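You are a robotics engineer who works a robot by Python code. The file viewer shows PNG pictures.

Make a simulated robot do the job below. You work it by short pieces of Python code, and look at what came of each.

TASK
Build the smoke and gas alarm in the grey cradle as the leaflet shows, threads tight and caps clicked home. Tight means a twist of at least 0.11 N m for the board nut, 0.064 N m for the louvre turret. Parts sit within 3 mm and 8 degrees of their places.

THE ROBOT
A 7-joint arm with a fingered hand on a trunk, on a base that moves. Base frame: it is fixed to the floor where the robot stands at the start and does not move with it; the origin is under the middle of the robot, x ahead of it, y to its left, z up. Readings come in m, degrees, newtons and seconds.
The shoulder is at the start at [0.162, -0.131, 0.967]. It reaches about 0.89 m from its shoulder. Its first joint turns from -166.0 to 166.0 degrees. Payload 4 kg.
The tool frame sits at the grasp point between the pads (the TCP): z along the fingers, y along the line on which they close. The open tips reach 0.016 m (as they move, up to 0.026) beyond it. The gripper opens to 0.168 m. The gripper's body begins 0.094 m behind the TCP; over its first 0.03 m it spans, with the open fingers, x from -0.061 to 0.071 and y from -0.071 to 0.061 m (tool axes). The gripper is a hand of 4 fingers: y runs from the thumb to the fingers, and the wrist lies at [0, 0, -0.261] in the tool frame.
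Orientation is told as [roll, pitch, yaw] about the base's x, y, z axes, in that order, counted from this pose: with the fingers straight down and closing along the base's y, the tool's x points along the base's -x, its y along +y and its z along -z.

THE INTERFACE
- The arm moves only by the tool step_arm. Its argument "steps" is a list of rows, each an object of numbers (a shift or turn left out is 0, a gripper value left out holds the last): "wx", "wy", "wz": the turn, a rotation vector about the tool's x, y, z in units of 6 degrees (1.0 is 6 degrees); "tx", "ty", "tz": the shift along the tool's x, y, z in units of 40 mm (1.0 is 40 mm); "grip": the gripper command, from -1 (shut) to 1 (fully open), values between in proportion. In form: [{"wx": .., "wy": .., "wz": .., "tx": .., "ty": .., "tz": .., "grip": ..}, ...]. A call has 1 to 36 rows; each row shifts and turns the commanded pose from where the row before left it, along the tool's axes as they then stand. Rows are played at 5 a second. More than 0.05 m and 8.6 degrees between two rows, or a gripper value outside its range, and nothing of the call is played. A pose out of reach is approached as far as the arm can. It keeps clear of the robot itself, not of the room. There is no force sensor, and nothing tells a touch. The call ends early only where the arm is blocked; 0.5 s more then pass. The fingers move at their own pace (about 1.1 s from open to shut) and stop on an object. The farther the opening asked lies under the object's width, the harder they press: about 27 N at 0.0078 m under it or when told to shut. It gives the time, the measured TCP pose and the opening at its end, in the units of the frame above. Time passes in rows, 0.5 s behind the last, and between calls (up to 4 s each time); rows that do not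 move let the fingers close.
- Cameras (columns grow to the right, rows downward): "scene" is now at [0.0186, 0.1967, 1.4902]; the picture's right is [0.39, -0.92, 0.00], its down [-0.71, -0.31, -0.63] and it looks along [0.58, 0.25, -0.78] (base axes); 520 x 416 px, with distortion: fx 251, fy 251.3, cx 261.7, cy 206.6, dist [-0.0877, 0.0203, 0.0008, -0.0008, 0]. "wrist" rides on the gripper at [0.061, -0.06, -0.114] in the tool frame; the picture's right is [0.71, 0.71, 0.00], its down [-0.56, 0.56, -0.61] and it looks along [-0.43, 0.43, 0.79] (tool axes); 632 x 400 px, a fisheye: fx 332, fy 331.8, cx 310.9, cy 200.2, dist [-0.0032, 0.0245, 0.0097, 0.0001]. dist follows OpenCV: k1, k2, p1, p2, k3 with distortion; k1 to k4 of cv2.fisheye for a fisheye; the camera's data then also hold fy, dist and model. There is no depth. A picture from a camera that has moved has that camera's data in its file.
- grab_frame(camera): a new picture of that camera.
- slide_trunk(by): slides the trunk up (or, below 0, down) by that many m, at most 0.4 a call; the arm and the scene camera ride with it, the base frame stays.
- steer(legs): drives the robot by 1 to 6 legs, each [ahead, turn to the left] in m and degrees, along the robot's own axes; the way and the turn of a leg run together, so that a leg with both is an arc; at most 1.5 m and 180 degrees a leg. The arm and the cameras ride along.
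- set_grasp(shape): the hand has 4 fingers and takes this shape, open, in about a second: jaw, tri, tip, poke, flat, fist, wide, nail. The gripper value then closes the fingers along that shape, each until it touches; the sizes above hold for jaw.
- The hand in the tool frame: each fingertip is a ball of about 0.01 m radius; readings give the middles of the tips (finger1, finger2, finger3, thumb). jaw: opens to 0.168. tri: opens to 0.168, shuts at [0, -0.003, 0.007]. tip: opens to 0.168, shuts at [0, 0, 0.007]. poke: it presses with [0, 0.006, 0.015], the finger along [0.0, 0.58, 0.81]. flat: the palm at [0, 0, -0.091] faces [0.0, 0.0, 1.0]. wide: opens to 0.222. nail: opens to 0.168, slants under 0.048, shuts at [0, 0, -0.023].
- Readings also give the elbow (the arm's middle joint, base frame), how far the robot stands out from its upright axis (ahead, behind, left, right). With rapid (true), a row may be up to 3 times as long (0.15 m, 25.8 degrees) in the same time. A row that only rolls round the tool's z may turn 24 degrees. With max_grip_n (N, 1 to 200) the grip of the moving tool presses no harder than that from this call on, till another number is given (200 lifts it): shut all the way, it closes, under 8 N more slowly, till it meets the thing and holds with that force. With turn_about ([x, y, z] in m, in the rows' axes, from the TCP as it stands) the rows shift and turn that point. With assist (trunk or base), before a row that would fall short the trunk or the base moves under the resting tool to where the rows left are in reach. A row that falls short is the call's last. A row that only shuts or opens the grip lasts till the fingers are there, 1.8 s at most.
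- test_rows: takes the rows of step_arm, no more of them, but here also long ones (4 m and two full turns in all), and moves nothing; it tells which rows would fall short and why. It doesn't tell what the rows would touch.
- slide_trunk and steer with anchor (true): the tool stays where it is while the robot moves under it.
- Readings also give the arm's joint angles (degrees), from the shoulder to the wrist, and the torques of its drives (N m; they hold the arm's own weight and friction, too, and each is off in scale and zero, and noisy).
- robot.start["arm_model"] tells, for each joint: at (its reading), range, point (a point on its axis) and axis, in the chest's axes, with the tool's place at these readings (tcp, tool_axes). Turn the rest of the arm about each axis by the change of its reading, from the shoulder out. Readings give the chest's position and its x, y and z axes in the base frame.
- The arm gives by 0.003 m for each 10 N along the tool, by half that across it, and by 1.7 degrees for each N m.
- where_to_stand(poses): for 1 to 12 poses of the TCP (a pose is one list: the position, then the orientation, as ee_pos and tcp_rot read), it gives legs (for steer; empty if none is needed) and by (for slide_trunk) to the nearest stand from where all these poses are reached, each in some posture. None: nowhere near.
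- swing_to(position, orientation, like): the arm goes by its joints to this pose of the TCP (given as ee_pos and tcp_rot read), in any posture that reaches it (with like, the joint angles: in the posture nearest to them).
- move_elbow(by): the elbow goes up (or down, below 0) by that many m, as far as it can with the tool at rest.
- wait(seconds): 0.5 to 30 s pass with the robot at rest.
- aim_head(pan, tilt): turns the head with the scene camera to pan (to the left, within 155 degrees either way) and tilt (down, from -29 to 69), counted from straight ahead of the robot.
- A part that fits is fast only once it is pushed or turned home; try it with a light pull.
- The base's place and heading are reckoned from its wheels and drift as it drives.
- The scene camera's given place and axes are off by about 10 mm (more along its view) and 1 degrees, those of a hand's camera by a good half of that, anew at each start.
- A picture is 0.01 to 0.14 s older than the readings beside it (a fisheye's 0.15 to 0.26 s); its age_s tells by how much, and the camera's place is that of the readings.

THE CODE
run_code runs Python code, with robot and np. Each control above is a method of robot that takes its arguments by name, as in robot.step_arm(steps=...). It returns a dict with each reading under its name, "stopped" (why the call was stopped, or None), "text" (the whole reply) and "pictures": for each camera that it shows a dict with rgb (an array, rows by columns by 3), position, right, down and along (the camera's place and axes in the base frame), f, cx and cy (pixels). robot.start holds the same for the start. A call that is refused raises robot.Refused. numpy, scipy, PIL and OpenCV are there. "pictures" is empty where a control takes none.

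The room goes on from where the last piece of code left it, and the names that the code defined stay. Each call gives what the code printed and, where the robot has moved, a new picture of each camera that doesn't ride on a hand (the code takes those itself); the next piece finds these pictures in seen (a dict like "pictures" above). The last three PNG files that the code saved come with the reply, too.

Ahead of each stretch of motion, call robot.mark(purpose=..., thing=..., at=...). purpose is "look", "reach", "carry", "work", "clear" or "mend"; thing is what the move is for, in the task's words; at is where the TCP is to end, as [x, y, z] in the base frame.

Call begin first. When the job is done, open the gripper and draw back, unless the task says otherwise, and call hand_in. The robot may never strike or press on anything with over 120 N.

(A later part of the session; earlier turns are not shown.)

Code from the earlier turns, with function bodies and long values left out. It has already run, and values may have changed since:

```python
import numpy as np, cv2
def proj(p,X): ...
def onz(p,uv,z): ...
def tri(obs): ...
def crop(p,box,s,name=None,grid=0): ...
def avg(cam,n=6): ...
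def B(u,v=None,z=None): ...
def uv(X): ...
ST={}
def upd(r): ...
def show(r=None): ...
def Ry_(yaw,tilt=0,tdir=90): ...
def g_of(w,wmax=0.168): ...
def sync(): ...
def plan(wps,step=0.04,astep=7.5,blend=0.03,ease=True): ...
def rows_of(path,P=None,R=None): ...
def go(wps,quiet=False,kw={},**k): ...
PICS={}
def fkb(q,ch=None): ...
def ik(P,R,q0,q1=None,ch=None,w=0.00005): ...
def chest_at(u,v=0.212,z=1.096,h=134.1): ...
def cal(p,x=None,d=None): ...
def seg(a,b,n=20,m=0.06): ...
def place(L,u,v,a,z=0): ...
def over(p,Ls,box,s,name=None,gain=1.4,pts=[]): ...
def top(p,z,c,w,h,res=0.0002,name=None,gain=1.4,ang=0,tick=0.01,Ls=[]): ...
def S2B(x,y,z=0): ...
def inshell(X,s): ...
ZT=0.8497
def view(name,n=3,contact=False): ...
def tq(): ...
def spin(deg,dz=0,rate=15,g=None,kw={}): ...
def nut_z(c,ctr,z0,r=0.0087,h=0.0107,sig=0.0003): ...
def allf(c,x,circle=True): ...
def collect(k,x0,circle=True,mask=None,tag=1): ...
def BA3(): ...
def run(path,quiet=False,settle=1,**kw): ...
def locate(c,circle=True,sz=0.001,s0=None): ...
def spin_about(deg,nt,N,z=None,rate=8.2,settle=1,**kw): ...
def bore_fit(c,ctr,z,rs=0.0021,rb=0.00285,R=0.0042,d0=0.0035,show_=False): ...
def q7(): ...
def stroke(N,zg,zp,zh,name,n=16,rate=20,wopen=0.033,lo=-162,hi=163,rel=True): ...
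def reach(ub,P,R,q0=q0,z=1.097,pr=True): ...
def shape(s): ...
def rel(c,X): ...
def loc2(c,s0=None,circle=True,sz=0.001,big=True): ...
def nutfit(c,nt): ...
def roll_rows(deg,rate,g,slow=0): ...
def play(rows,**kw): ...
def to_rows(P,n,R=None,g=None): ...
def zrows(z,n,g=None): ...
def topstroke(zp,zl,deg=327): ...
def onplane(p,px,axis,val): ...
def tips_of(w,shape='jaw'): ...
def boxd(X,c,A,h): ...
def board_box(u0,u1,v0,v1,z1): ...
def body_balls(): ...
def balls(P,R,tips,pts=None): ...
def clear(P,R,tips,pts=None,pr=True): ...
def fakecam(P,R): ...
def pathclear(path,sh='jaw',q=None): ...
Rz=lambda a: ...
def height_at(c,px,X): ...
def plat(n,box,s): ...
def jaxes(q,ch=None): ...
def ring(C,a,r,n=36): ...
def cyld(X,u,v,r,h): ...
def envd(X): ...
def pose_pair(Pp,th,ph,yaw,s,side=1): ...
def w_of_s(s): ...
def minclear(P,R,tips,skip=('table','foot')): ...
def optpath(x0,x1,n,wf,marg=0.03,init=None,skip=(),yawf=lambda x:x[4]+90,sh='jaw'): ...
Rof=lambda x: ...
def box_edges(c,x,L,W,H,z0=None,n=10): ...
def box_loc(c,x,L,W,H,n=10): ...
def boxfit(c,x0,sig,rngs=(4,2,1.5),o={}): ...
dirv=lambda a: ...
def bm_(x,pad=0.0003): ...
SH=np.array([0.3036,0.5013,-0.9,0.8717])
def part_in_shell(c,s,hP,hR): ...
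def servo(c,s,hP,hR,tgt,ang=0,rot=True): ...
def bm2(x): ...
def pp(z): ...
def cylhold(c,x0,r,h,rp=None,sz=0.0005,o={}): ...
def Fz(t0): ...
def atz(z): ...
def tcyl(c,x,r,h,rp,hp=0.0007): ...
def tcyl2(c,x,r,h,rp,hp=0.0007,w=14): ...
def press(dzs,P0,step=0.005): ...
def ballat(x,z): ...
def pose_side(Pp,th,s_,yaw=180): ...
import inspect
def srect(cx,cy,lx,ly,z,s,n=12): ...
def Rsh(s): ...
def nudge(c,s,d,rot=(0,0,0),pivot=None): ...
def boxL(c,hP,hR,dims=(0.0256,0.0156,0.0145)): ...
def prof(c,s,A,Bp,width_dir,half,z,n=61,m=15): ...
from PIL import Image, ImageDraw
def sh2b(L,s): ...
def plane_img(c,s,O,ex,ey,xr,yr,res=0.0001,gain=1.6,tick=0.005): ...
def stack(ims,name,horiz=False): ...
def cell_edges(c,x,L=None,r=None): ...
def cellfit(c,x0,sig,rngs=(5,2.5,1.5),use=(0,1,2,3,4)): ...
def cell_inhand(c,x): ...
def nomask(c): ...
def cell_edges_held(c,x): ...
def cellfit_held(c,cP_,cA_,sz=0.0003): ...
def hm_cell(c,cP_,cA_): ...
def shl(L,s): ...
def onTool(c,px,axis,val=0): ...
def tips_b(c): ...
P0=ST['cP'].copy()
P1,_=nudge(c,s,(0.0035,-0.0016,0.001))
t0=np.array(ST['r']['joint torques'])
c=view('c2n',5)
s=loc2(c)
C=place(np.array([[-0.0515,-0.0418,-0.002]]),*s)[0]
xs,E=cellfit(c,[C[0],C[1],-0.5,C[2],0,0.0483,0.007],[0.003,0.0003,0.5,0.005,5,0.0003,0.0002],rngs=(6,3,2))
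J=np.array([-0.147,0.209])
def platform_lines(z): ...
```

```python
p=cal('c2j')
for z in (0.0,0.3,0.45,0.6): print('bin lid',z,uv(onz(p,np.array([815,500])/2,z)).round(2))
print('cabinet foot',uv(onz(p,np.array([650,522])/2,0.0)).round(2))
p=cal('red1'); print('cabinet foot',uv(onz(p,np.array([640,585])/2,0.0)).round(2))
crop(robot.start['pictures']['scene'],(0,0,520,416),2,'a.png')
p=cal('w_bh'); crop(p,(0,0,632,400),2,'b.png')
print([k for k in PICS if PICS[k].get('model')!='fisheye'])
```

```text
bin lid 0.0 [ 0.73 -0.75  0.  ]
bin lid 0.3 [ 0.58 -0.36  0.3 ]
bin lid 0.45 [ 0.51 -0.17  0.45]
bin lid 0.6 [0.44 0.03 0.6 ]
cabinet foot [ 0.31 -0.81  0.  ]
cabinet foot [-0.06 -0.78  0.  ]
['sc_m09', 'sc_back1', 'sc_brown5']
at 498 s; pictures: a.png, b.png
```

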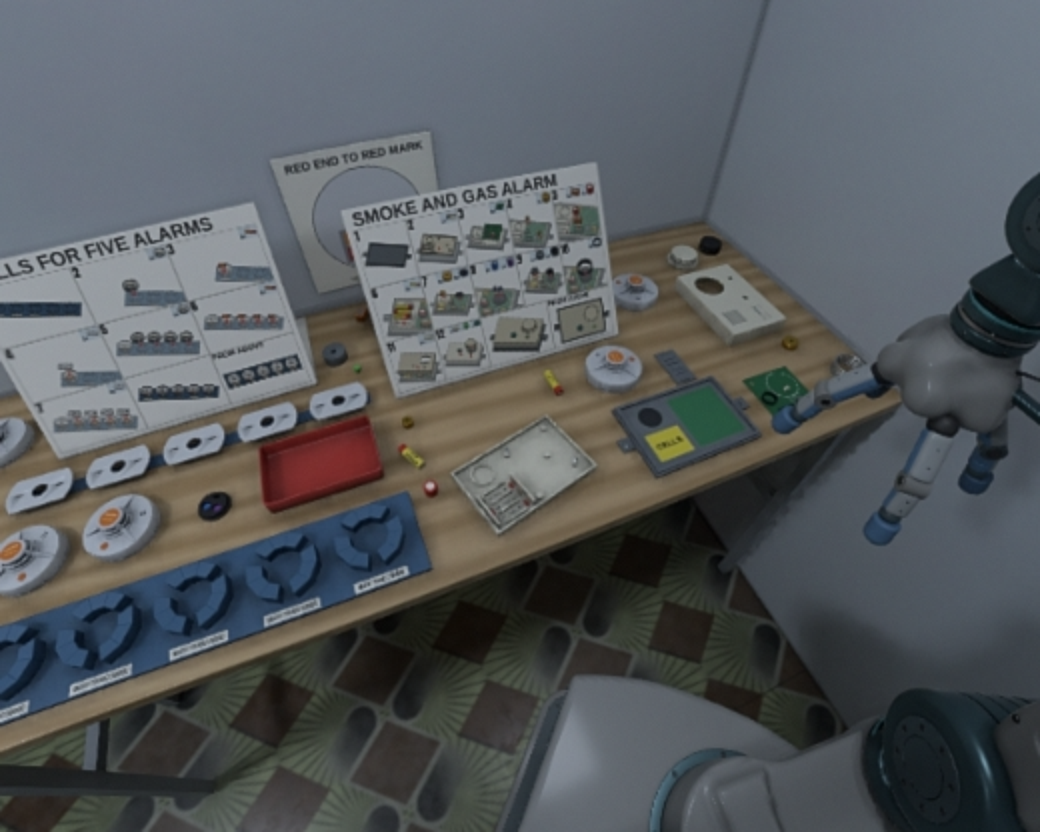

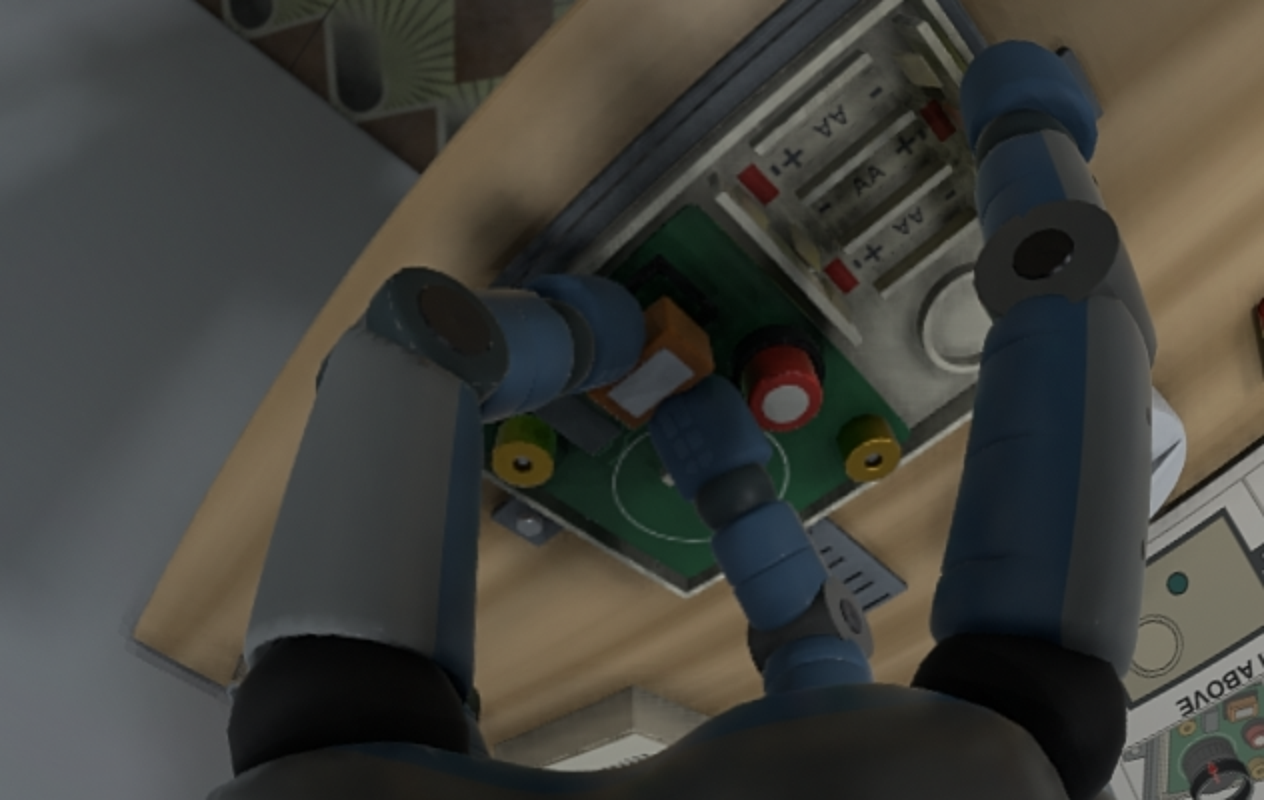

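```python
print(tri([(cal('c2j'),np.array([857,500])/2),(cal('w_rel'),np.array([912,632])/2)]))
sc=avg('scene',4)
top(sc,1.099-0.165,(-0.10,0.14),0.5,0.5,res=0.0006,name='a.png',gain=1.6,tick=0.05)
top(PICS['sc_back1'],ZT+0.02,(-0.05,0.52),0.66,0.3,res=0.0006,name='b.png',gain=1.2,tick=0.05)
top(PICS['sc_back1'],ZT+0.007,(-0.76,0.77),0.36,0.36,res=0.0004,name='c.png',gain=1.2,tick=0.02)
```

```text
(array([ 0.3087, -0.393 ,  0.5496]), [0.0274, 0.0274])
at 498 s; pictures: a.png, b.png, c.png
```

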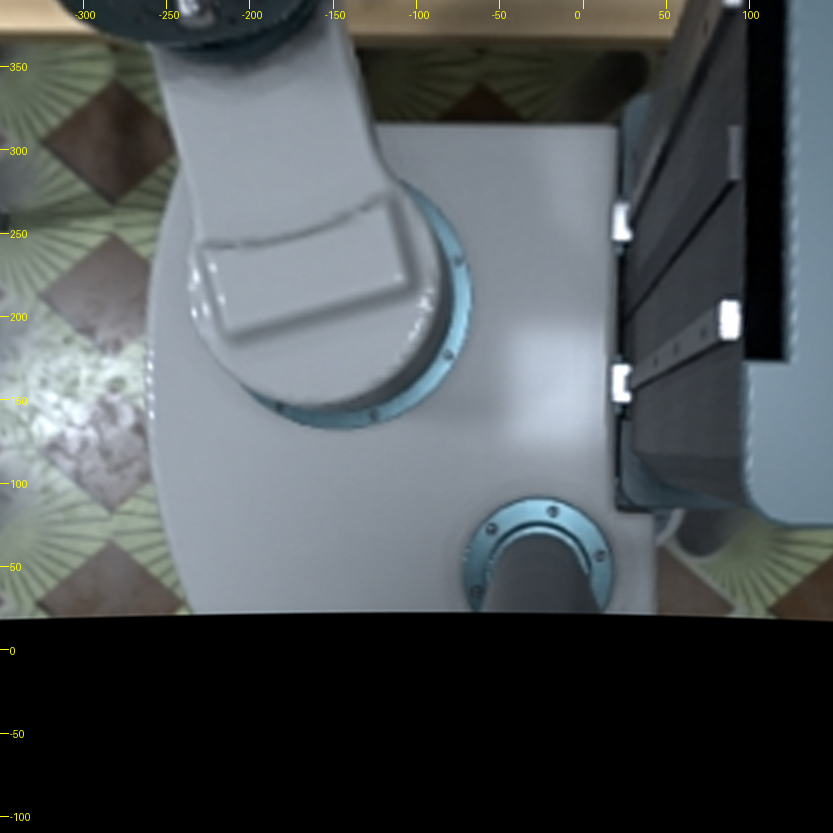

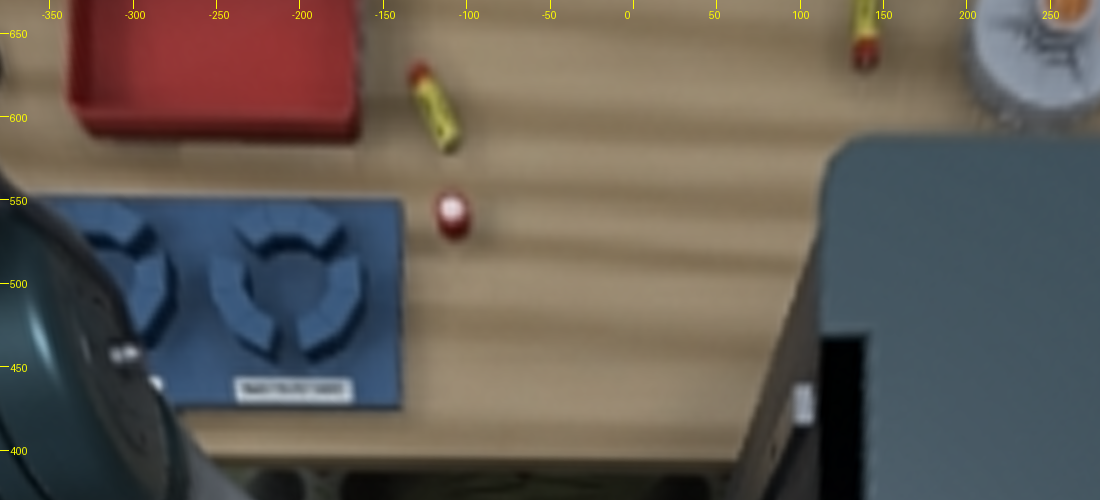

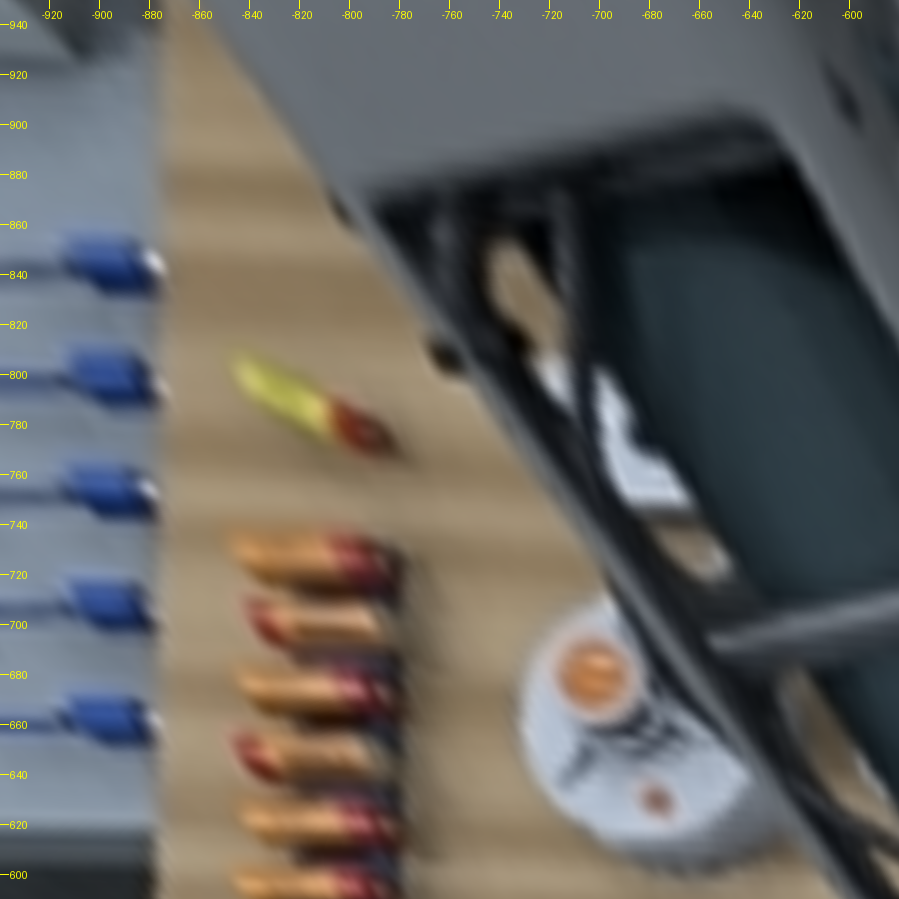

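```python
ims=[]
for nm in ['c2j','c2n','red13','red9','red3','nut1L','nut1K','nut1u1','brown11','brown21','brown12','red2']:
    p=cal(nm); q=np.array(proj(p,B(0.52,-0.2,0.42))).reshape(2)
    box=(int(q[0])-60,int(q[1])-45,int(q[0])+60,int(q[1])+45)
    pp=dict(p); pp['rgb']=np.clip(p['rgb']*1.5,0,255)
    im=crop(pp,box,3,grid=20); ImageDraw.Draw(im).text((5,255),nm,fill=(255,0,0)); ims.append(im)
stack([stack(ims[i:i+4],'t.png',True) for i in (0,4,8)],'a.png')
```

```text
at 498 s; pictures: t.png, a.png
```

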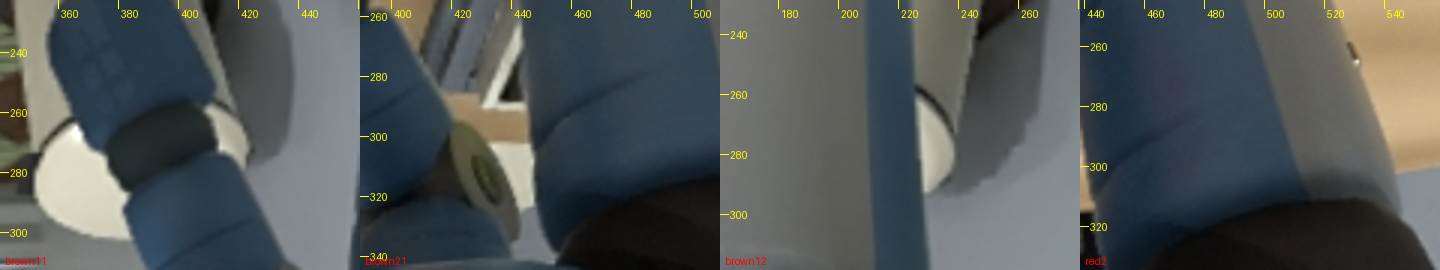

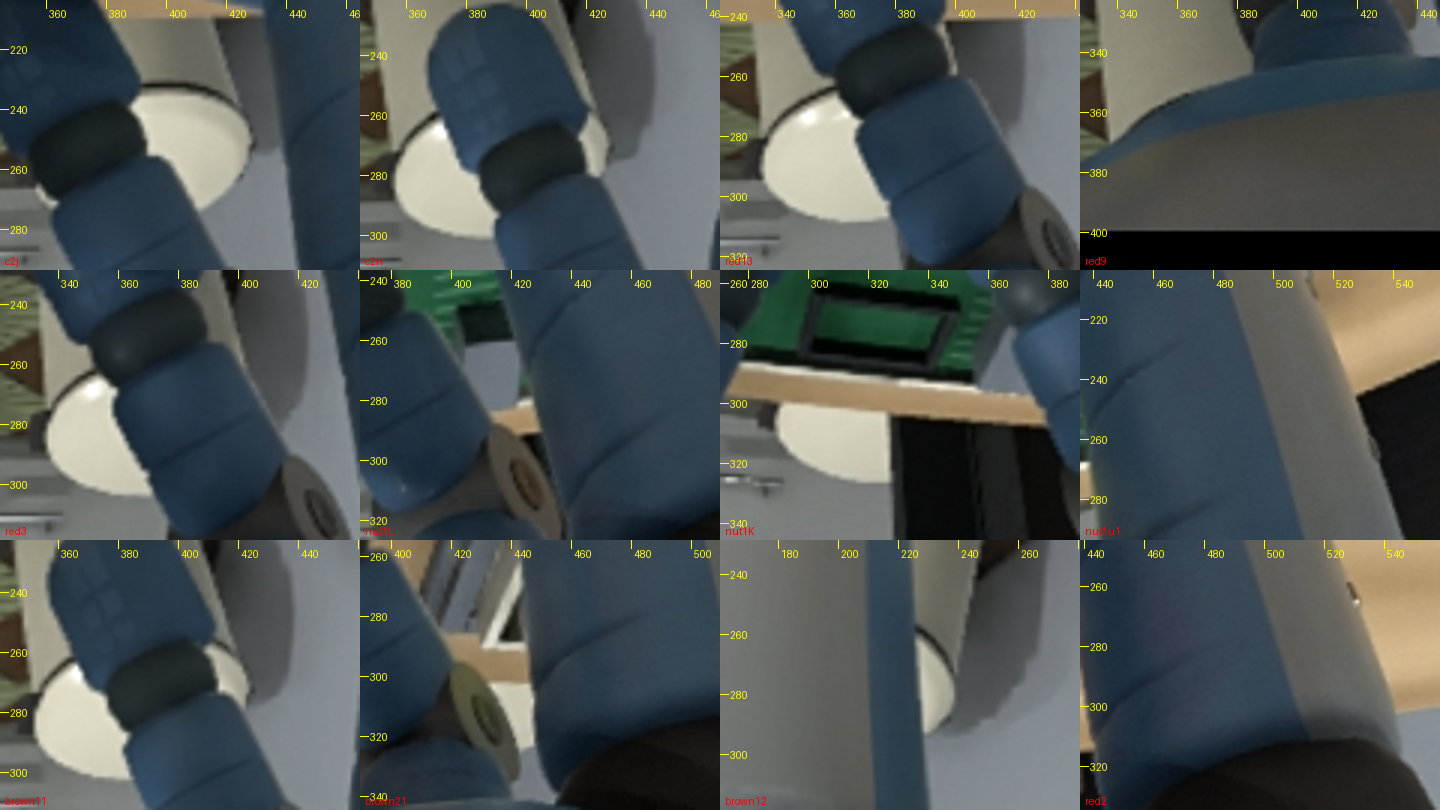

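```python
from scipy.optimize import least_squares
obs={'c2j':[(428.3,250),(400,232),(420,238),(410,270)],'c2n':[(351.3,283),(386,301),(360,266),(427,268),(365,298)],'red13':[(334,291),(370,308),(345,270),(345,304)],'red3':[(332.5,285),(365,303.5),(345,264)],'nut1K':[(288.3,305),(320,326),(298,320)],'brown11':[(351.5,283),(382,302),(422.5,271),(360,266)],'brown12':[(238.5,283),(230,293),(228,259)],'w_bg':[(247.5,298),(238,314),(237,278)]}
def res(x):
    o=[]
    for nm,ps in obs.items():
        p=CC[nm]
        for q in ps:
            X=uv(onz(p,np.array(q,float),x[2])); D=np.linalg.norm(uv(np.array(p['position']))-X)
            o.append((np.hypot(X[0]-x[0],X[1]-x[1])-x[3])/D*332)
    return o
CC={nm:cal(nm) for nm in obs}
r_=least_squares(res,[0.5,-0.3,0.35,0.12],loss='soft_l1'); print(r_.x.round(3),np.round(res(r_.x),1))
```

```text
[ 0.51  -0.335  0.347  0.131] [-0.  -0.5 -1.6 -2.8  1.9  3.8  0.3 -0.6  2.7 -1.5 -0.1  2.3 -1.5 -0.
 -0.2  2.9 -7.7  3.1 -2.7 -1.7  3.5 -1.9 -1.8 -0.1  0.5  0.9 -0.4  3.6
  5.2]
at 498 s; pictures: none, as the robot has not moved
```

```python
robot.mark(purpose="reach",thing="AA cell",at=[float(a) for a in B(-0.81,0.78,0.868)])
r=robot.steer(legs=[[0.32,0]]); upd(r); sync(); show()
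sc=avg('scene',6); PICS['sc_left']=sc
top(sc,ZT+0.007,(-0.76,0.77),0.36,0.36,res=0.0004,name='c.png',gain=1.2,tick=0.02)
```

```text
t 500.1 uvz [-0.0647  0.4669  0.9249] rot [0.5, 0.0, 179.1] w 0.0831 jaw stop None
  q [74.1, 92.6, 35.1, 84.0, 0.9, 60.7, 57.9] tq [0.05, -0.67, -16.31, -5.62, -0.1, 0.12, 0.01] chestz 1.0996 base [-0.3998  0.2111] 134.4
at 500 s; pictures: scene, c.png
```

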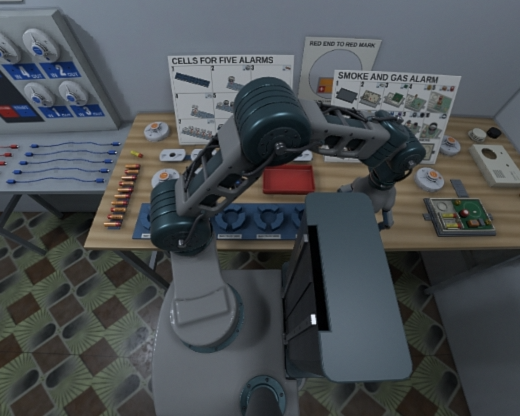

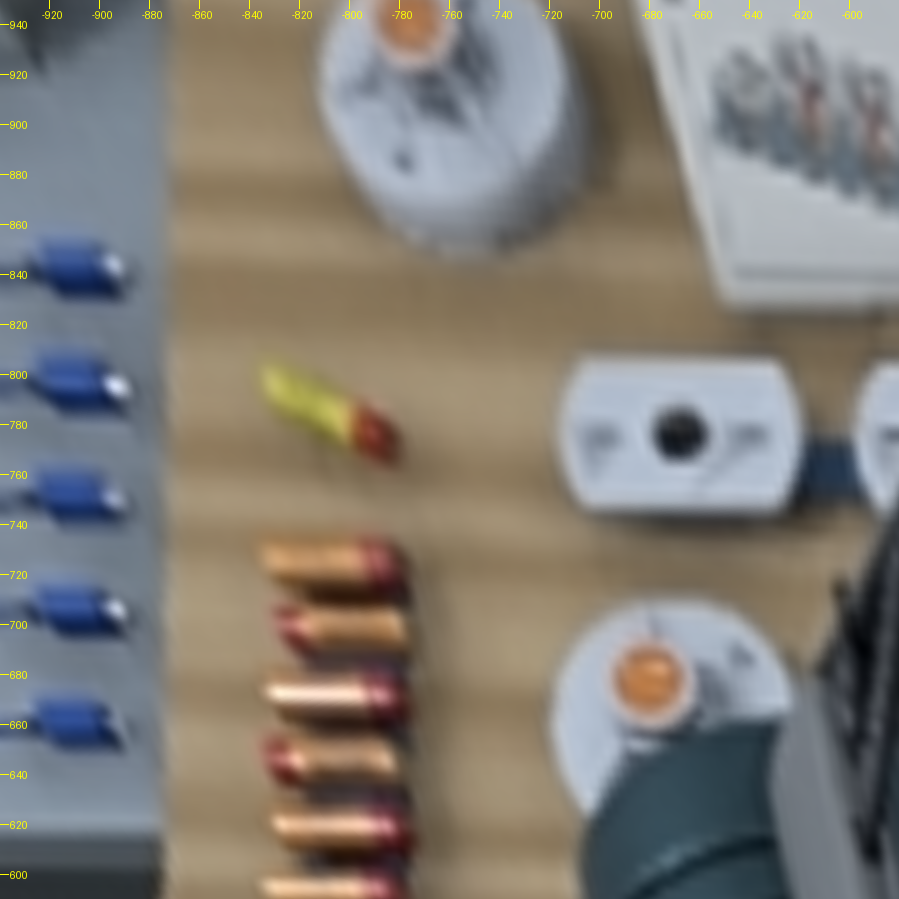

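```python
Ph=B(-0.806,0.778,0.922)
path=plan([dict(P=B(-0.14,0.52,0.96),R=Ry_(195)),dict(P=B(-0.5,0.66,0.97),R=Ry_(275),g=g_of(0.06)),dict(P=Ph+B(0.02,-0.012,0.025),R=Ry_(333),g=g_of(0.055)),dict(P=Ph,R=Ry_(333),g=g_of(0.055),step=0.02)])
print(len(path)); print(robot.test_rows(steps=rows_of(path)[:36])['text'][:400]); pathclear(path)
```

```text
25
every row is in reach
fingertips at the last pose, as now bent (base frame): [[-0.067, 1.144, 0.916], [0.003, 1.167, 0.916], [0.025, 1.097, 0.916], [-0.045, 1.074, 0.916]]
25 rows {'l1': (177.2, 'finger1', 4), 'l2': (86.5, 'finger2', 19), 'wall': (158.7, 'finger2', 24), 'rwall': (711.1, 'finger2', 0), 'foot': (102.2, 'finger2', 19), 'rib': (206.5, 'finger1', 2), 'table': (53.5, 'finger1', 24), 'greycap': (250.9, 'finger1', 6), 'lens': (231.6, 'finger1', 5)} q end [37. 28. 53. 54.  0. 74.  7.] 0.0
at 500 s; pictures: scene
```

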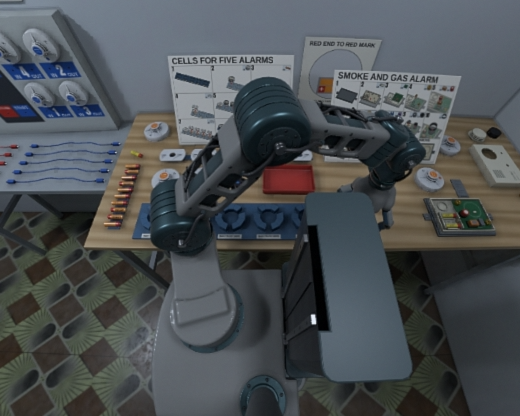

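```python
run(path,settle=2,max_grip_n=200)
c=view('c3a',4); crop(c,(0,0,632,400),2,'a.png')
top(c,ZT+0.007,(-0.806,0.77),0.12,0.1,res=0.00012,name='b.png',gain=1.4)
```

```text
t 506.0 uvz [-0.8063  0.7782  0.9218] rot [-0.1, 0.0, -27.1] w 0.0564 jaw stop None
  q [37.7, 26.9, 51.9, 55.4, -0.4, 72.8, 7.3] tq [0.06, 0.01, -19.45, -5.25, -0.03, 0.02, 0.01] chestz 1.0996 base [-0.3995  0.2111] 134.4
  err uvz mm [-0.3  0.2 -0.2] deg [-0.1  -0.03 -0.1 ]
at 506 s; pictures: scene, a.png, b.png
```

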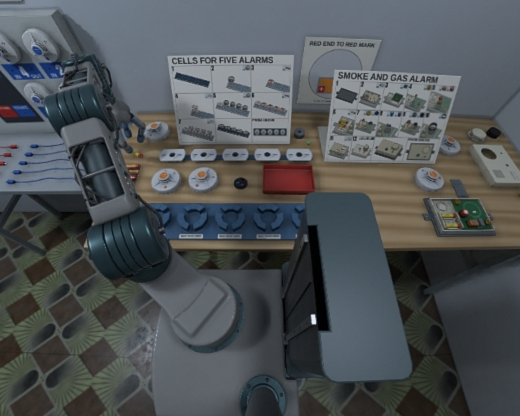

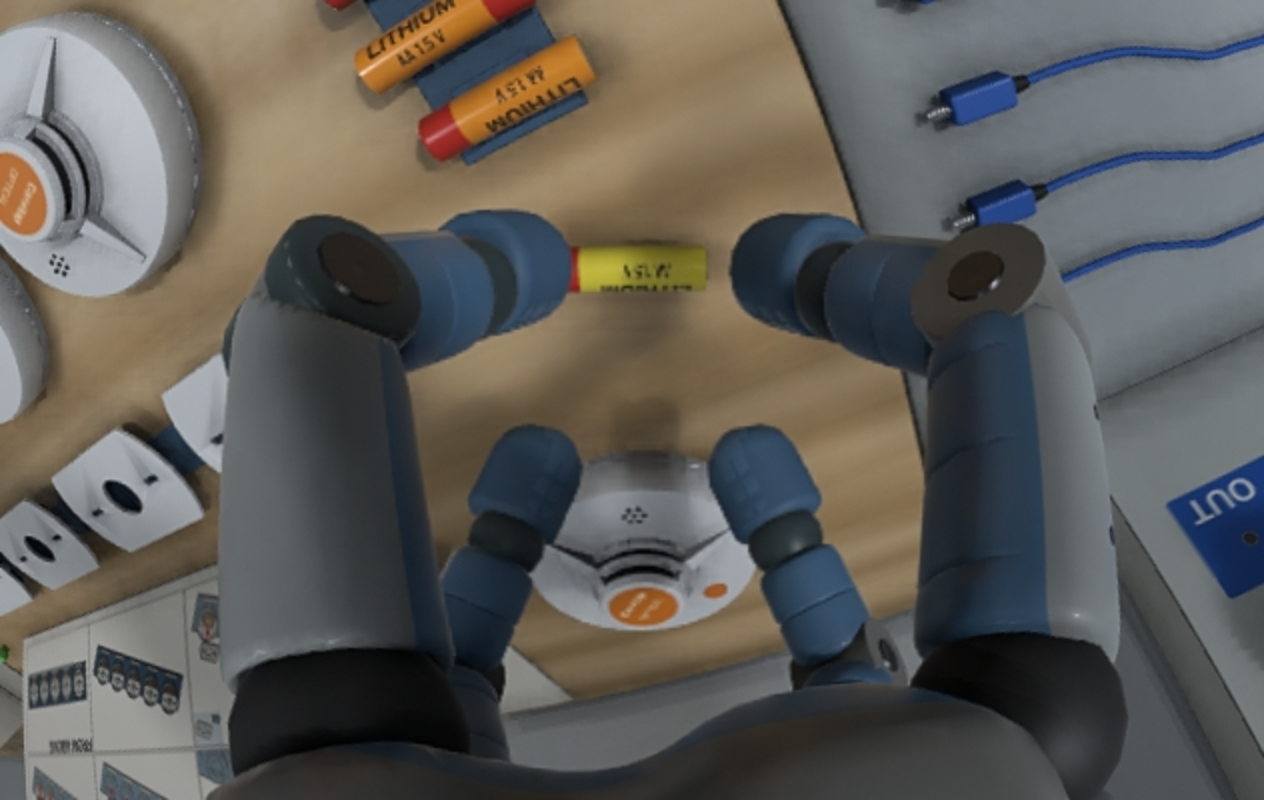

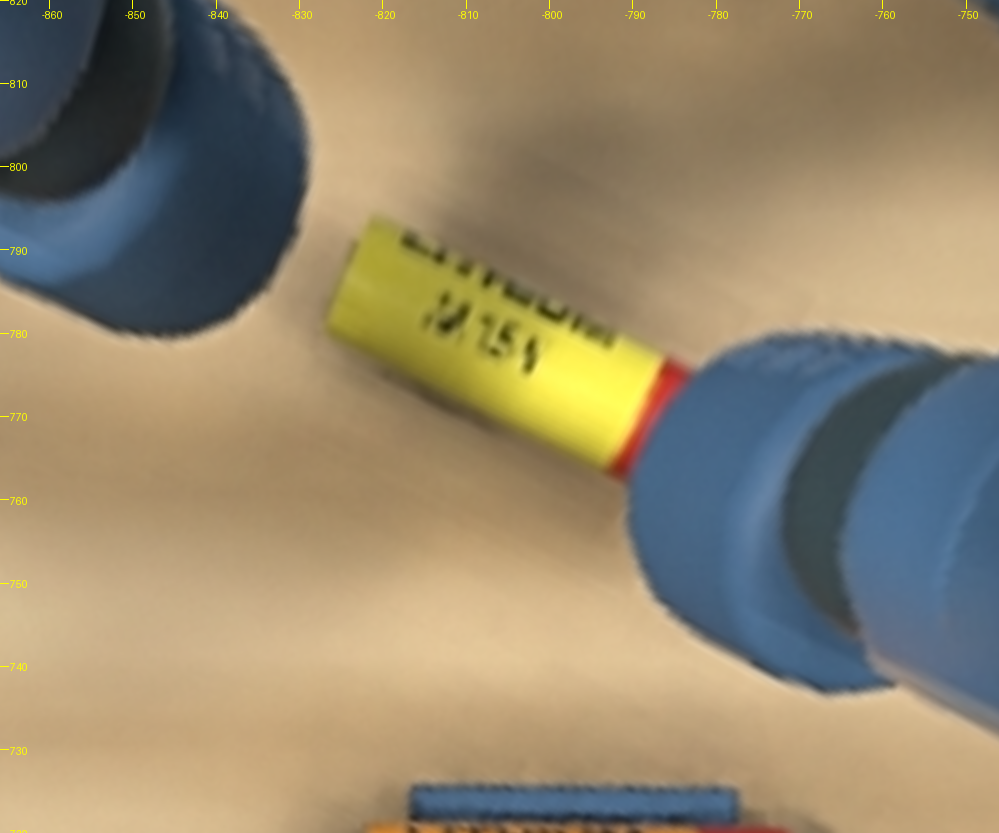

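```python
xc,E=cellfit(c,[-0.8025,0.7765,-26.5,ZT+0.007,0,0.0483,0.007],[0.005,0.005,5,0,0,0.0002,0.0002],rngs=(4,2,1.5))
t0=np.array(ST['r']['joint torques'])
Rg=Ry_(360+xc[2]); Pg=B(xc[0],xc[1],0.8668)
robot.mark(purpose="reach",thing="AA cell",at=[float(a) for a in Pg])
go([dict(P=Pg+np.array([0,0,0.025]),R=Rg,g=g_of(0.04),step=0.02),dict(P=Pg,R=Rg,step=0.009)],kw=dict(settle=2))
print(Fz(t0),ST['r']['fingertips'])
c=view('c3b',3); crop(c,(200,40,440,260),5,'b.png')
x_,E=cellfit(c,[xc[0],xc[1],xc[2],ZT+0.007,0,0.0485,0.0072],[0.005,0.005,5,0.01,0,0,0.0002],rngs=(4,2,1.5),use=(0,1,2,3))
a,b=cell_inhand(c,x_); print('axial,lat(to cam),z',np.round([(a[0]+a[1])/1.414,(a[0]-a[1])/1.414,a[2]],4),b)
```

```text
fit [ -0.8023   0.776  -23.5651   0.8567   0.       0.0483   0.0063] n 47 med 0.25 inl 0.81
t 507.9 uvz [-0.8042  0.7756  0.8683] rot [-0.1, 0.1, -23.6] w 0.0396 jaw stop None
  q [36.9, 28.2, 55.7, 59.4, -0.3, 65.0, 3.4] tq [0.06, 0.07, -19.47, -5.19, 0.04, 0.04, -0.01] chestz 1.0996 base [-0.3995  0.2111] 134.4
  err uvz mm [-1.9 -0.3  1.5] deg [-0.13  0.06 -0.03]
[-0.2  0.  -0. ] [[0.0297, 0.0003, 0.007], [0.0002, 0.0288, 0.0075], [-0.0287, 0.0003, 0.0071], [-0.0003, -0.0291, 0.0075]]
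fit [ -0.8014   0.7753 -23.8568   0.8563   0.       0.0485   0.0067] n 40 med 0.19 inl 0.82
axial,lat(to cam),z [-0.002  -0.0001  0.0116] [-0.7036 -0.7106  0.0001]
at 508 s; pictures: scene, b.png
```

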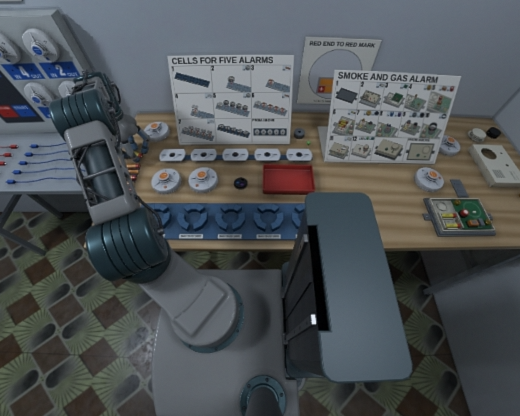

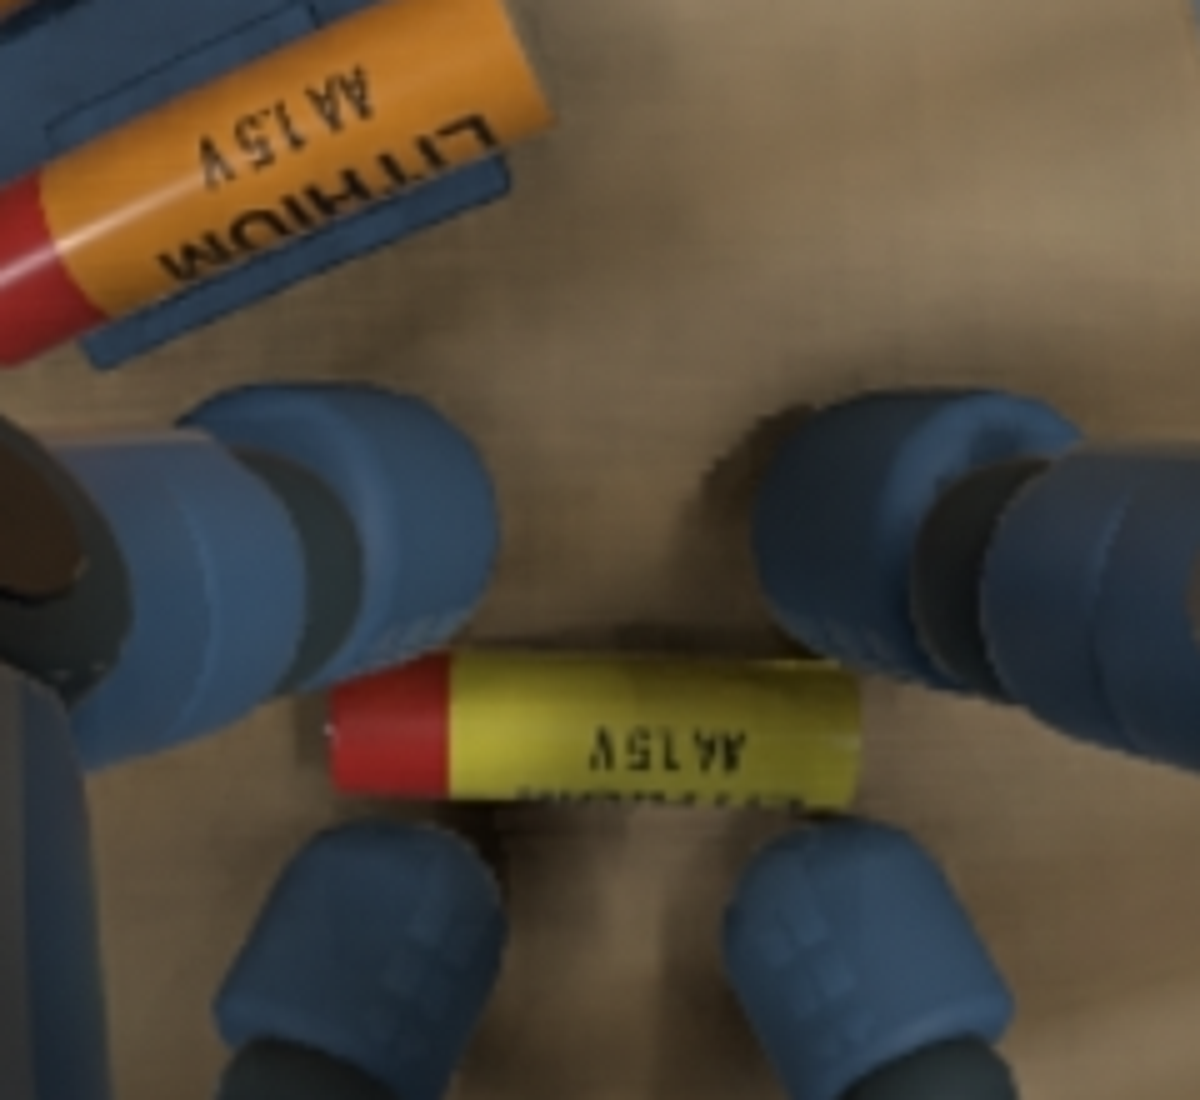

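```python
ax=np.array([np.cos(np.radians(-25.6)),np.sin(np.radians(-25.6)),0])
go([dict(P=ST['cP']+B(*(0.0017*ax))+np.array([0,0,-0.0025]),R=Ry_(360-25.6))],kw=dict(settle=1),quiet=True)
print(Fz(t0))
play([dict(grip=-1),dict(),dict(),dict()],max_grip_n=6.5)
print(Fz(t0),ST['r']['grip_width'])
P0=ST['cP'].copy()
robot.mark(purpose="carry",thing="AA cell",at=[float(a) for a in B(*S2B(-0.052,-0.024,0.02))])
go([dict(P=P0+np.array([0,0,0.016]),step=0.006)],kw=dict(settle=2))
c1=view('c3c',3); crop(c1,(200,40,440,260),5,'a.png'); print(ST['r']['fingertips'],ST['r']['grip_width'])
cP_=np.array([0.0,0.0,0.0113]); cA_=np.array([-0.7071,-0.7071,0])
xh,E=cellfit_held(c1,cP_,cA_); cP_,cA_=cell_inhand(c1,xh); print(cP_,cA_)
```

```text
err uvz mm [-2.  -1.1  3.2] deg [-0.1   0.28 -0.1 ]
[-0.3 -0.7  4.2]
t 510.3 q7 4.6 P [-0.8026  0.7744  0.8672] err [-1.8 -0.8  2.9] tq [0.54, -0.09, -17.18, -4.61, 0.2, 0.08, -0.05] tips [[19, 0, 6], [0, 20, 6], [-20, 1, 6], [0, -19, 6]]
[-0.6 -0.3  3.7] 0.0223
t 511.8 uvz [-0.8022  0.7751  0.8819] rot [0.0, 0.3, -25.7] w 0.0223 jaw stop None
  q [34.5, 31.4, 55.0, 58.2, -0.4, 66.7, 4.7] tq [0.58, -0.28, -19.1, -5.62, 0.04, 0.05, -0.01] chestz 1.1021 base [-0.3995  0.2111] 134.4
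  err uvz mm [-1.5 -0.2  1.6] deg [-0.1   0.28 -0.1 ]
[[0.0188, 0.0004, 0.0058], [0.0001, 0.0203, 0.0062], [-0.0198, 0.0007, 0.0061], [0.0003, -0.0194, 0.006]] 0.0223
fit [ -0.8019   0.7756 -24.0506   0.8702  -0.0928   0.0486   0.0069] n 48 med 0.2 inl 0.9
[0.0002 0.0003 0.0112] [-0.7264 -0.6873 -0.    ]
at 512 s; pictures: scene, a.png
```

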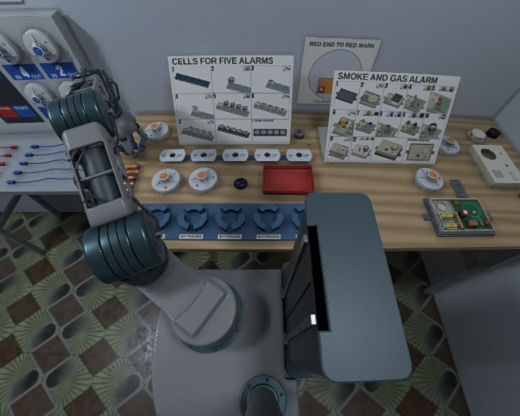

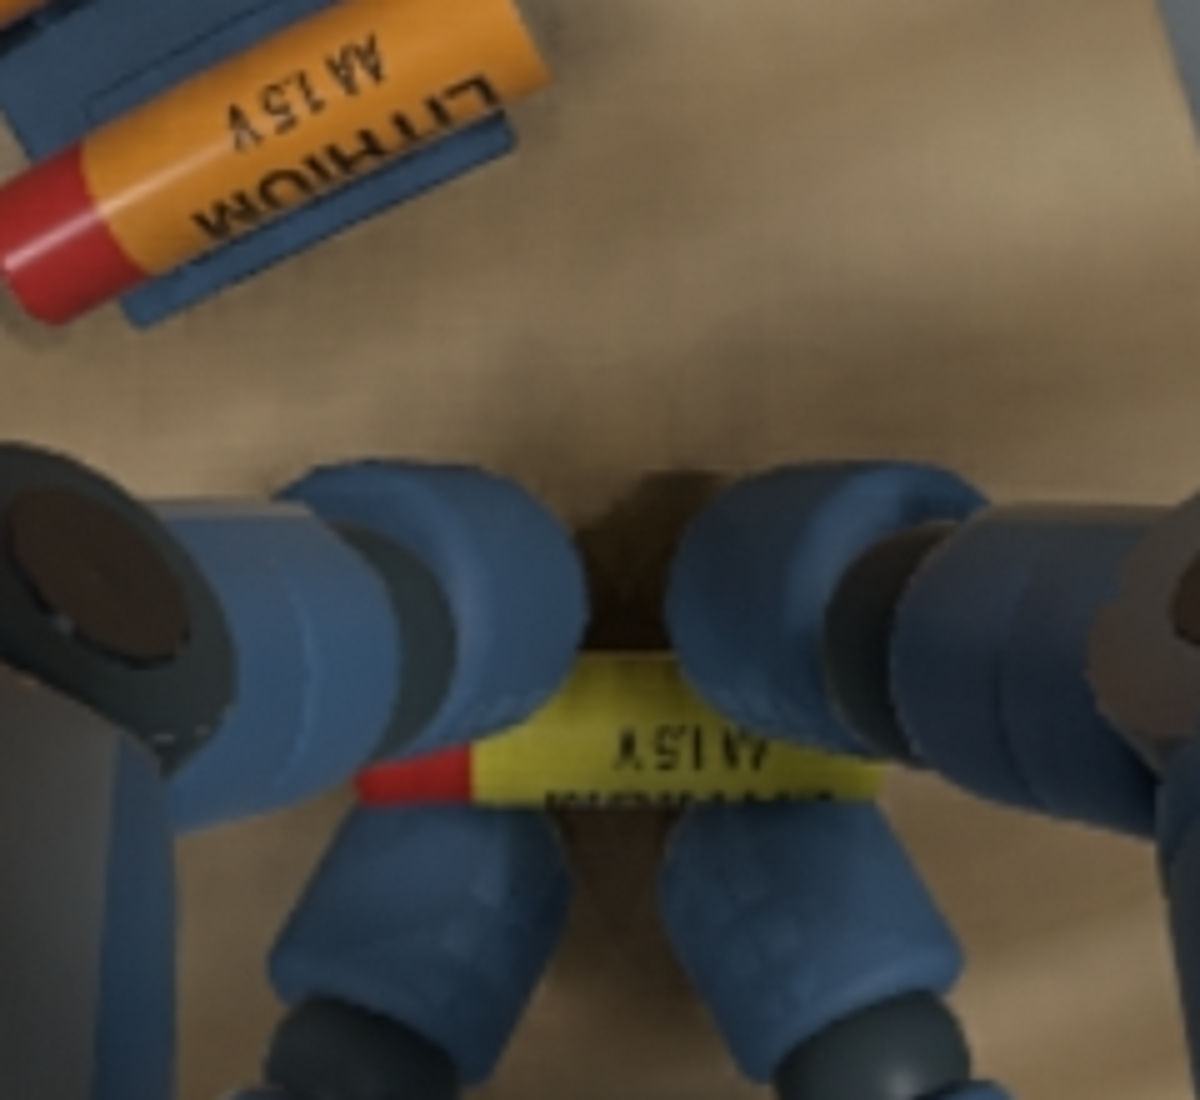

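```python
P0=ST['cP'].copy()
Dv=0.549; hd=np.radians(134.4); dB=-Dv*np.array([np.cos(hd),np.sin(hd),0])
Pend=B(*S2B(-0.052,-0.024,0.0))*np.array([1,1,0])+np.array([0,0,0.945])-dB
path=plan([dict(P=P0+np.array([0,0,0.03]),step=0.015),dict(P=P0+B(0.05,-0.03,0.075),R=Ry_(322),step=0.03),dict(P=B(-0.5,0.62,0.96),R=Ry_(240),step=0.035),dict(P=Pend,R=Ry_(179.4),step=0.035)])
print(len(path),uv(Pend)); print(robot.test_rows(steps=rows_of(path)[:36])['text'][:200]); pathclear(path)
run(path,settle=0)
print(ST['r']['fingertips'])
r=robot.steer(legs=[[-Dv,0]]); upd(r); sync(); show()
c=view('c3d',4); crop(c,(0,0,632,400),2,'a.png'); print(ST['r']['fingertips'])
```

```text
26 [-0.2973  0.4823  0.945 ]
every row is in reach
fingertips at the last pose, as now bent (base frame): [[0.148, 0.552, 0.94], [0.129, 0.532, 0.94], [0.109, 0.552, 0.94], [0.13, 0.571, 0.94]]
26 rows {'l1': (282.6, 'finger1', 24), 'l2': (98.1, 'finger3', 0), 'wall': (179.2, 'finger2', 0), 'rwall': (953.7, 'finger1', 25), 'foot': (106.2, 'finger3', 0), 'rib': (335.1, 'finger1', 25), 'table': (15.6, 'finger1', 0), 'greycap': (326.7, 'finger1', 21), 'lens': (317.7, 'finger1', 22)} q end [ 40. 110.  11. 117.  -0.  52.  75.] 0.0
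t 517.5 uvz [-0.3001  0.4818  0.946 ] rot [0.0, 0.1, 179.3] w 0.022 jaw stop None
  q [41.9, 108.3, 9.0, 119.1, -0.1, 51.8, 75.1] tq [-0.38, -0.5, -10.7, -4.78, 0.11, -0.09, -0.02] chestz 1.1021 base [-0.3995  0.2111] 134.4
  err uvz mm [-2.8 -0.5  1. ] deg [ 0.07 -0.07 -0.1 ]
[[0.0188, 0.0004, 0.0058], [0.0001, 0.0203, 0.0062], [-0.0198, 0.0007, 0.0061], [0.0003, -0.0194, 0.006]]
t 521.3 uvz [0.2452 0.4747 0.9465] rot [0.0, 0.2, 178.9] w 0.022 jaw stop None
  q [41.8, 108.4, 9.0, 119.2, 0.0, 51.8, 74.9] tq [0.24, -0.14, -10.31, -5.17, 0.01, 0.02, -0.01] chestz 1.1017 base [0.144  0.2041] 134.3
[[0.0188, 0.0004, 0.0058], [0.0001, 0.0203, 0.0062], [-0.0198, 0.0007, 0.0061], [0.0003, -0.0194, 0.006]]
at 521 s; pictures: scene, a.png
```

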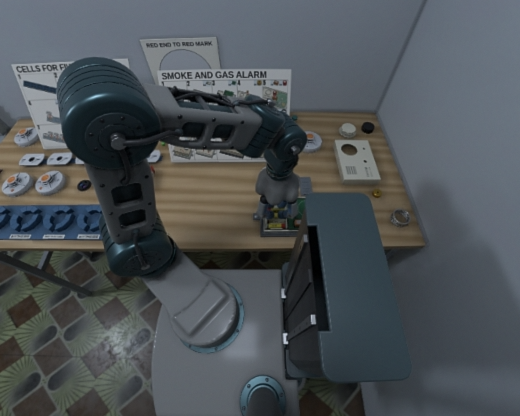

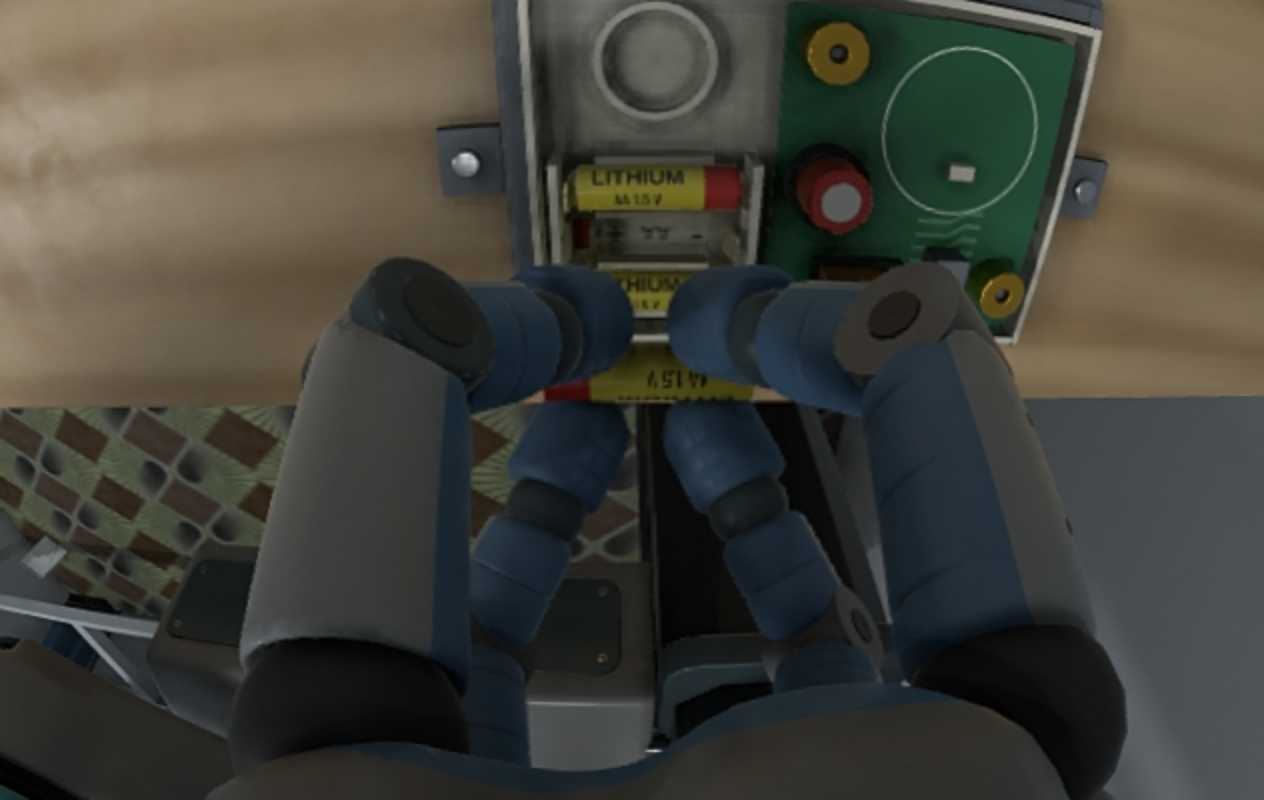

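```python
cm=hm_cell(c,cP_,cA_)
X=uv(onz(c,np.array([656,60])/2,0.8719-0.006)); print(X, S2B(-0.0525,0.0325))
s0=SH.copy(); s0[:2]+=X[:2]-S2B(-0.0525,0.0325)[:2]
s=loc2(cm,s0); s=loc2(cm,s)
xh,E=cellfit_held(c,cP_,cA_)
Xs=inshell(np.array([xh[0],xh[1],xh[3]]),s); da=(xh[2]-s[2])%360-180; print(Xs,da)
SH[:]=s
P1,R1=nudge(c,s,np.array([-0.0517,-0.024,0.023])-Xs,(0,0,-da*0.7))
go([dict(P=P1+np.array([0,0,0.012]),R=R1,step=0.02),dict(P=P1,R=R1,step=0.012)],kw=dict(settle=2))
c=view('c3e',4); s=loc2(hm_cell(c,cP_,cA_)); xh,E=cellfit_held(c,cP_,cA_)
Xs=inshell(np.array([xh[0],xh[1],xh[3]]),s); da=(xh[2]-s[2])%360-180; print(Xs,da)
over(c,E,(240,55,420,215),7,'b.png',gain=1.8)
```

```text
[0.2508 0.536  0.8659] [0.2518 0.5331 0.8719]
fit [ 0.3021  0.5031 -0.4135  0.8724] n 171 med 0.15 inl 0.9
fit [ 0.3021  0.5031 -0.4137  0.8724] n 171 med 0.15 inl 0.9
fit [   0.2454    0.476  -180.7852    0.9354   -0.1321    0.0482    0.0076] n 41 med 0.14 inl 0.95
[-0.0565 -0.0275  0.063 ] -0.37152570050776035
t 523.9 uvz [0.2516 0.4789 0.9065] rot [0.0, 0.1, 178.9] w 0.0223 jaw stop None
  q [42.6, 107.6, 15.1, 120.4, 0.0, 44.5, 75.0] tq [0.4, -0.02, -10.98, -4.68, -0.03, 0.01, -0.01] chestz 1.1017 base [0.1439 0.204 ] 134.3
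  err uvz mm [ 1.6  0.7 -0. ] deg [-0.07  0.07 -0.26]
fit [ 0.3019  0.5022 -0.323   0.8723] n 172 med 0.25 inl 0.94
fit [   0.2507    0.4787 -180.0815    0.8956   -0.0977    0.0486    0.0065] n 47 med 0.2 inl 0.89
[-0.0511 -0.0238  0.0233] 0.24154205944029172
at 524 s; pictures: scene, b.png
```

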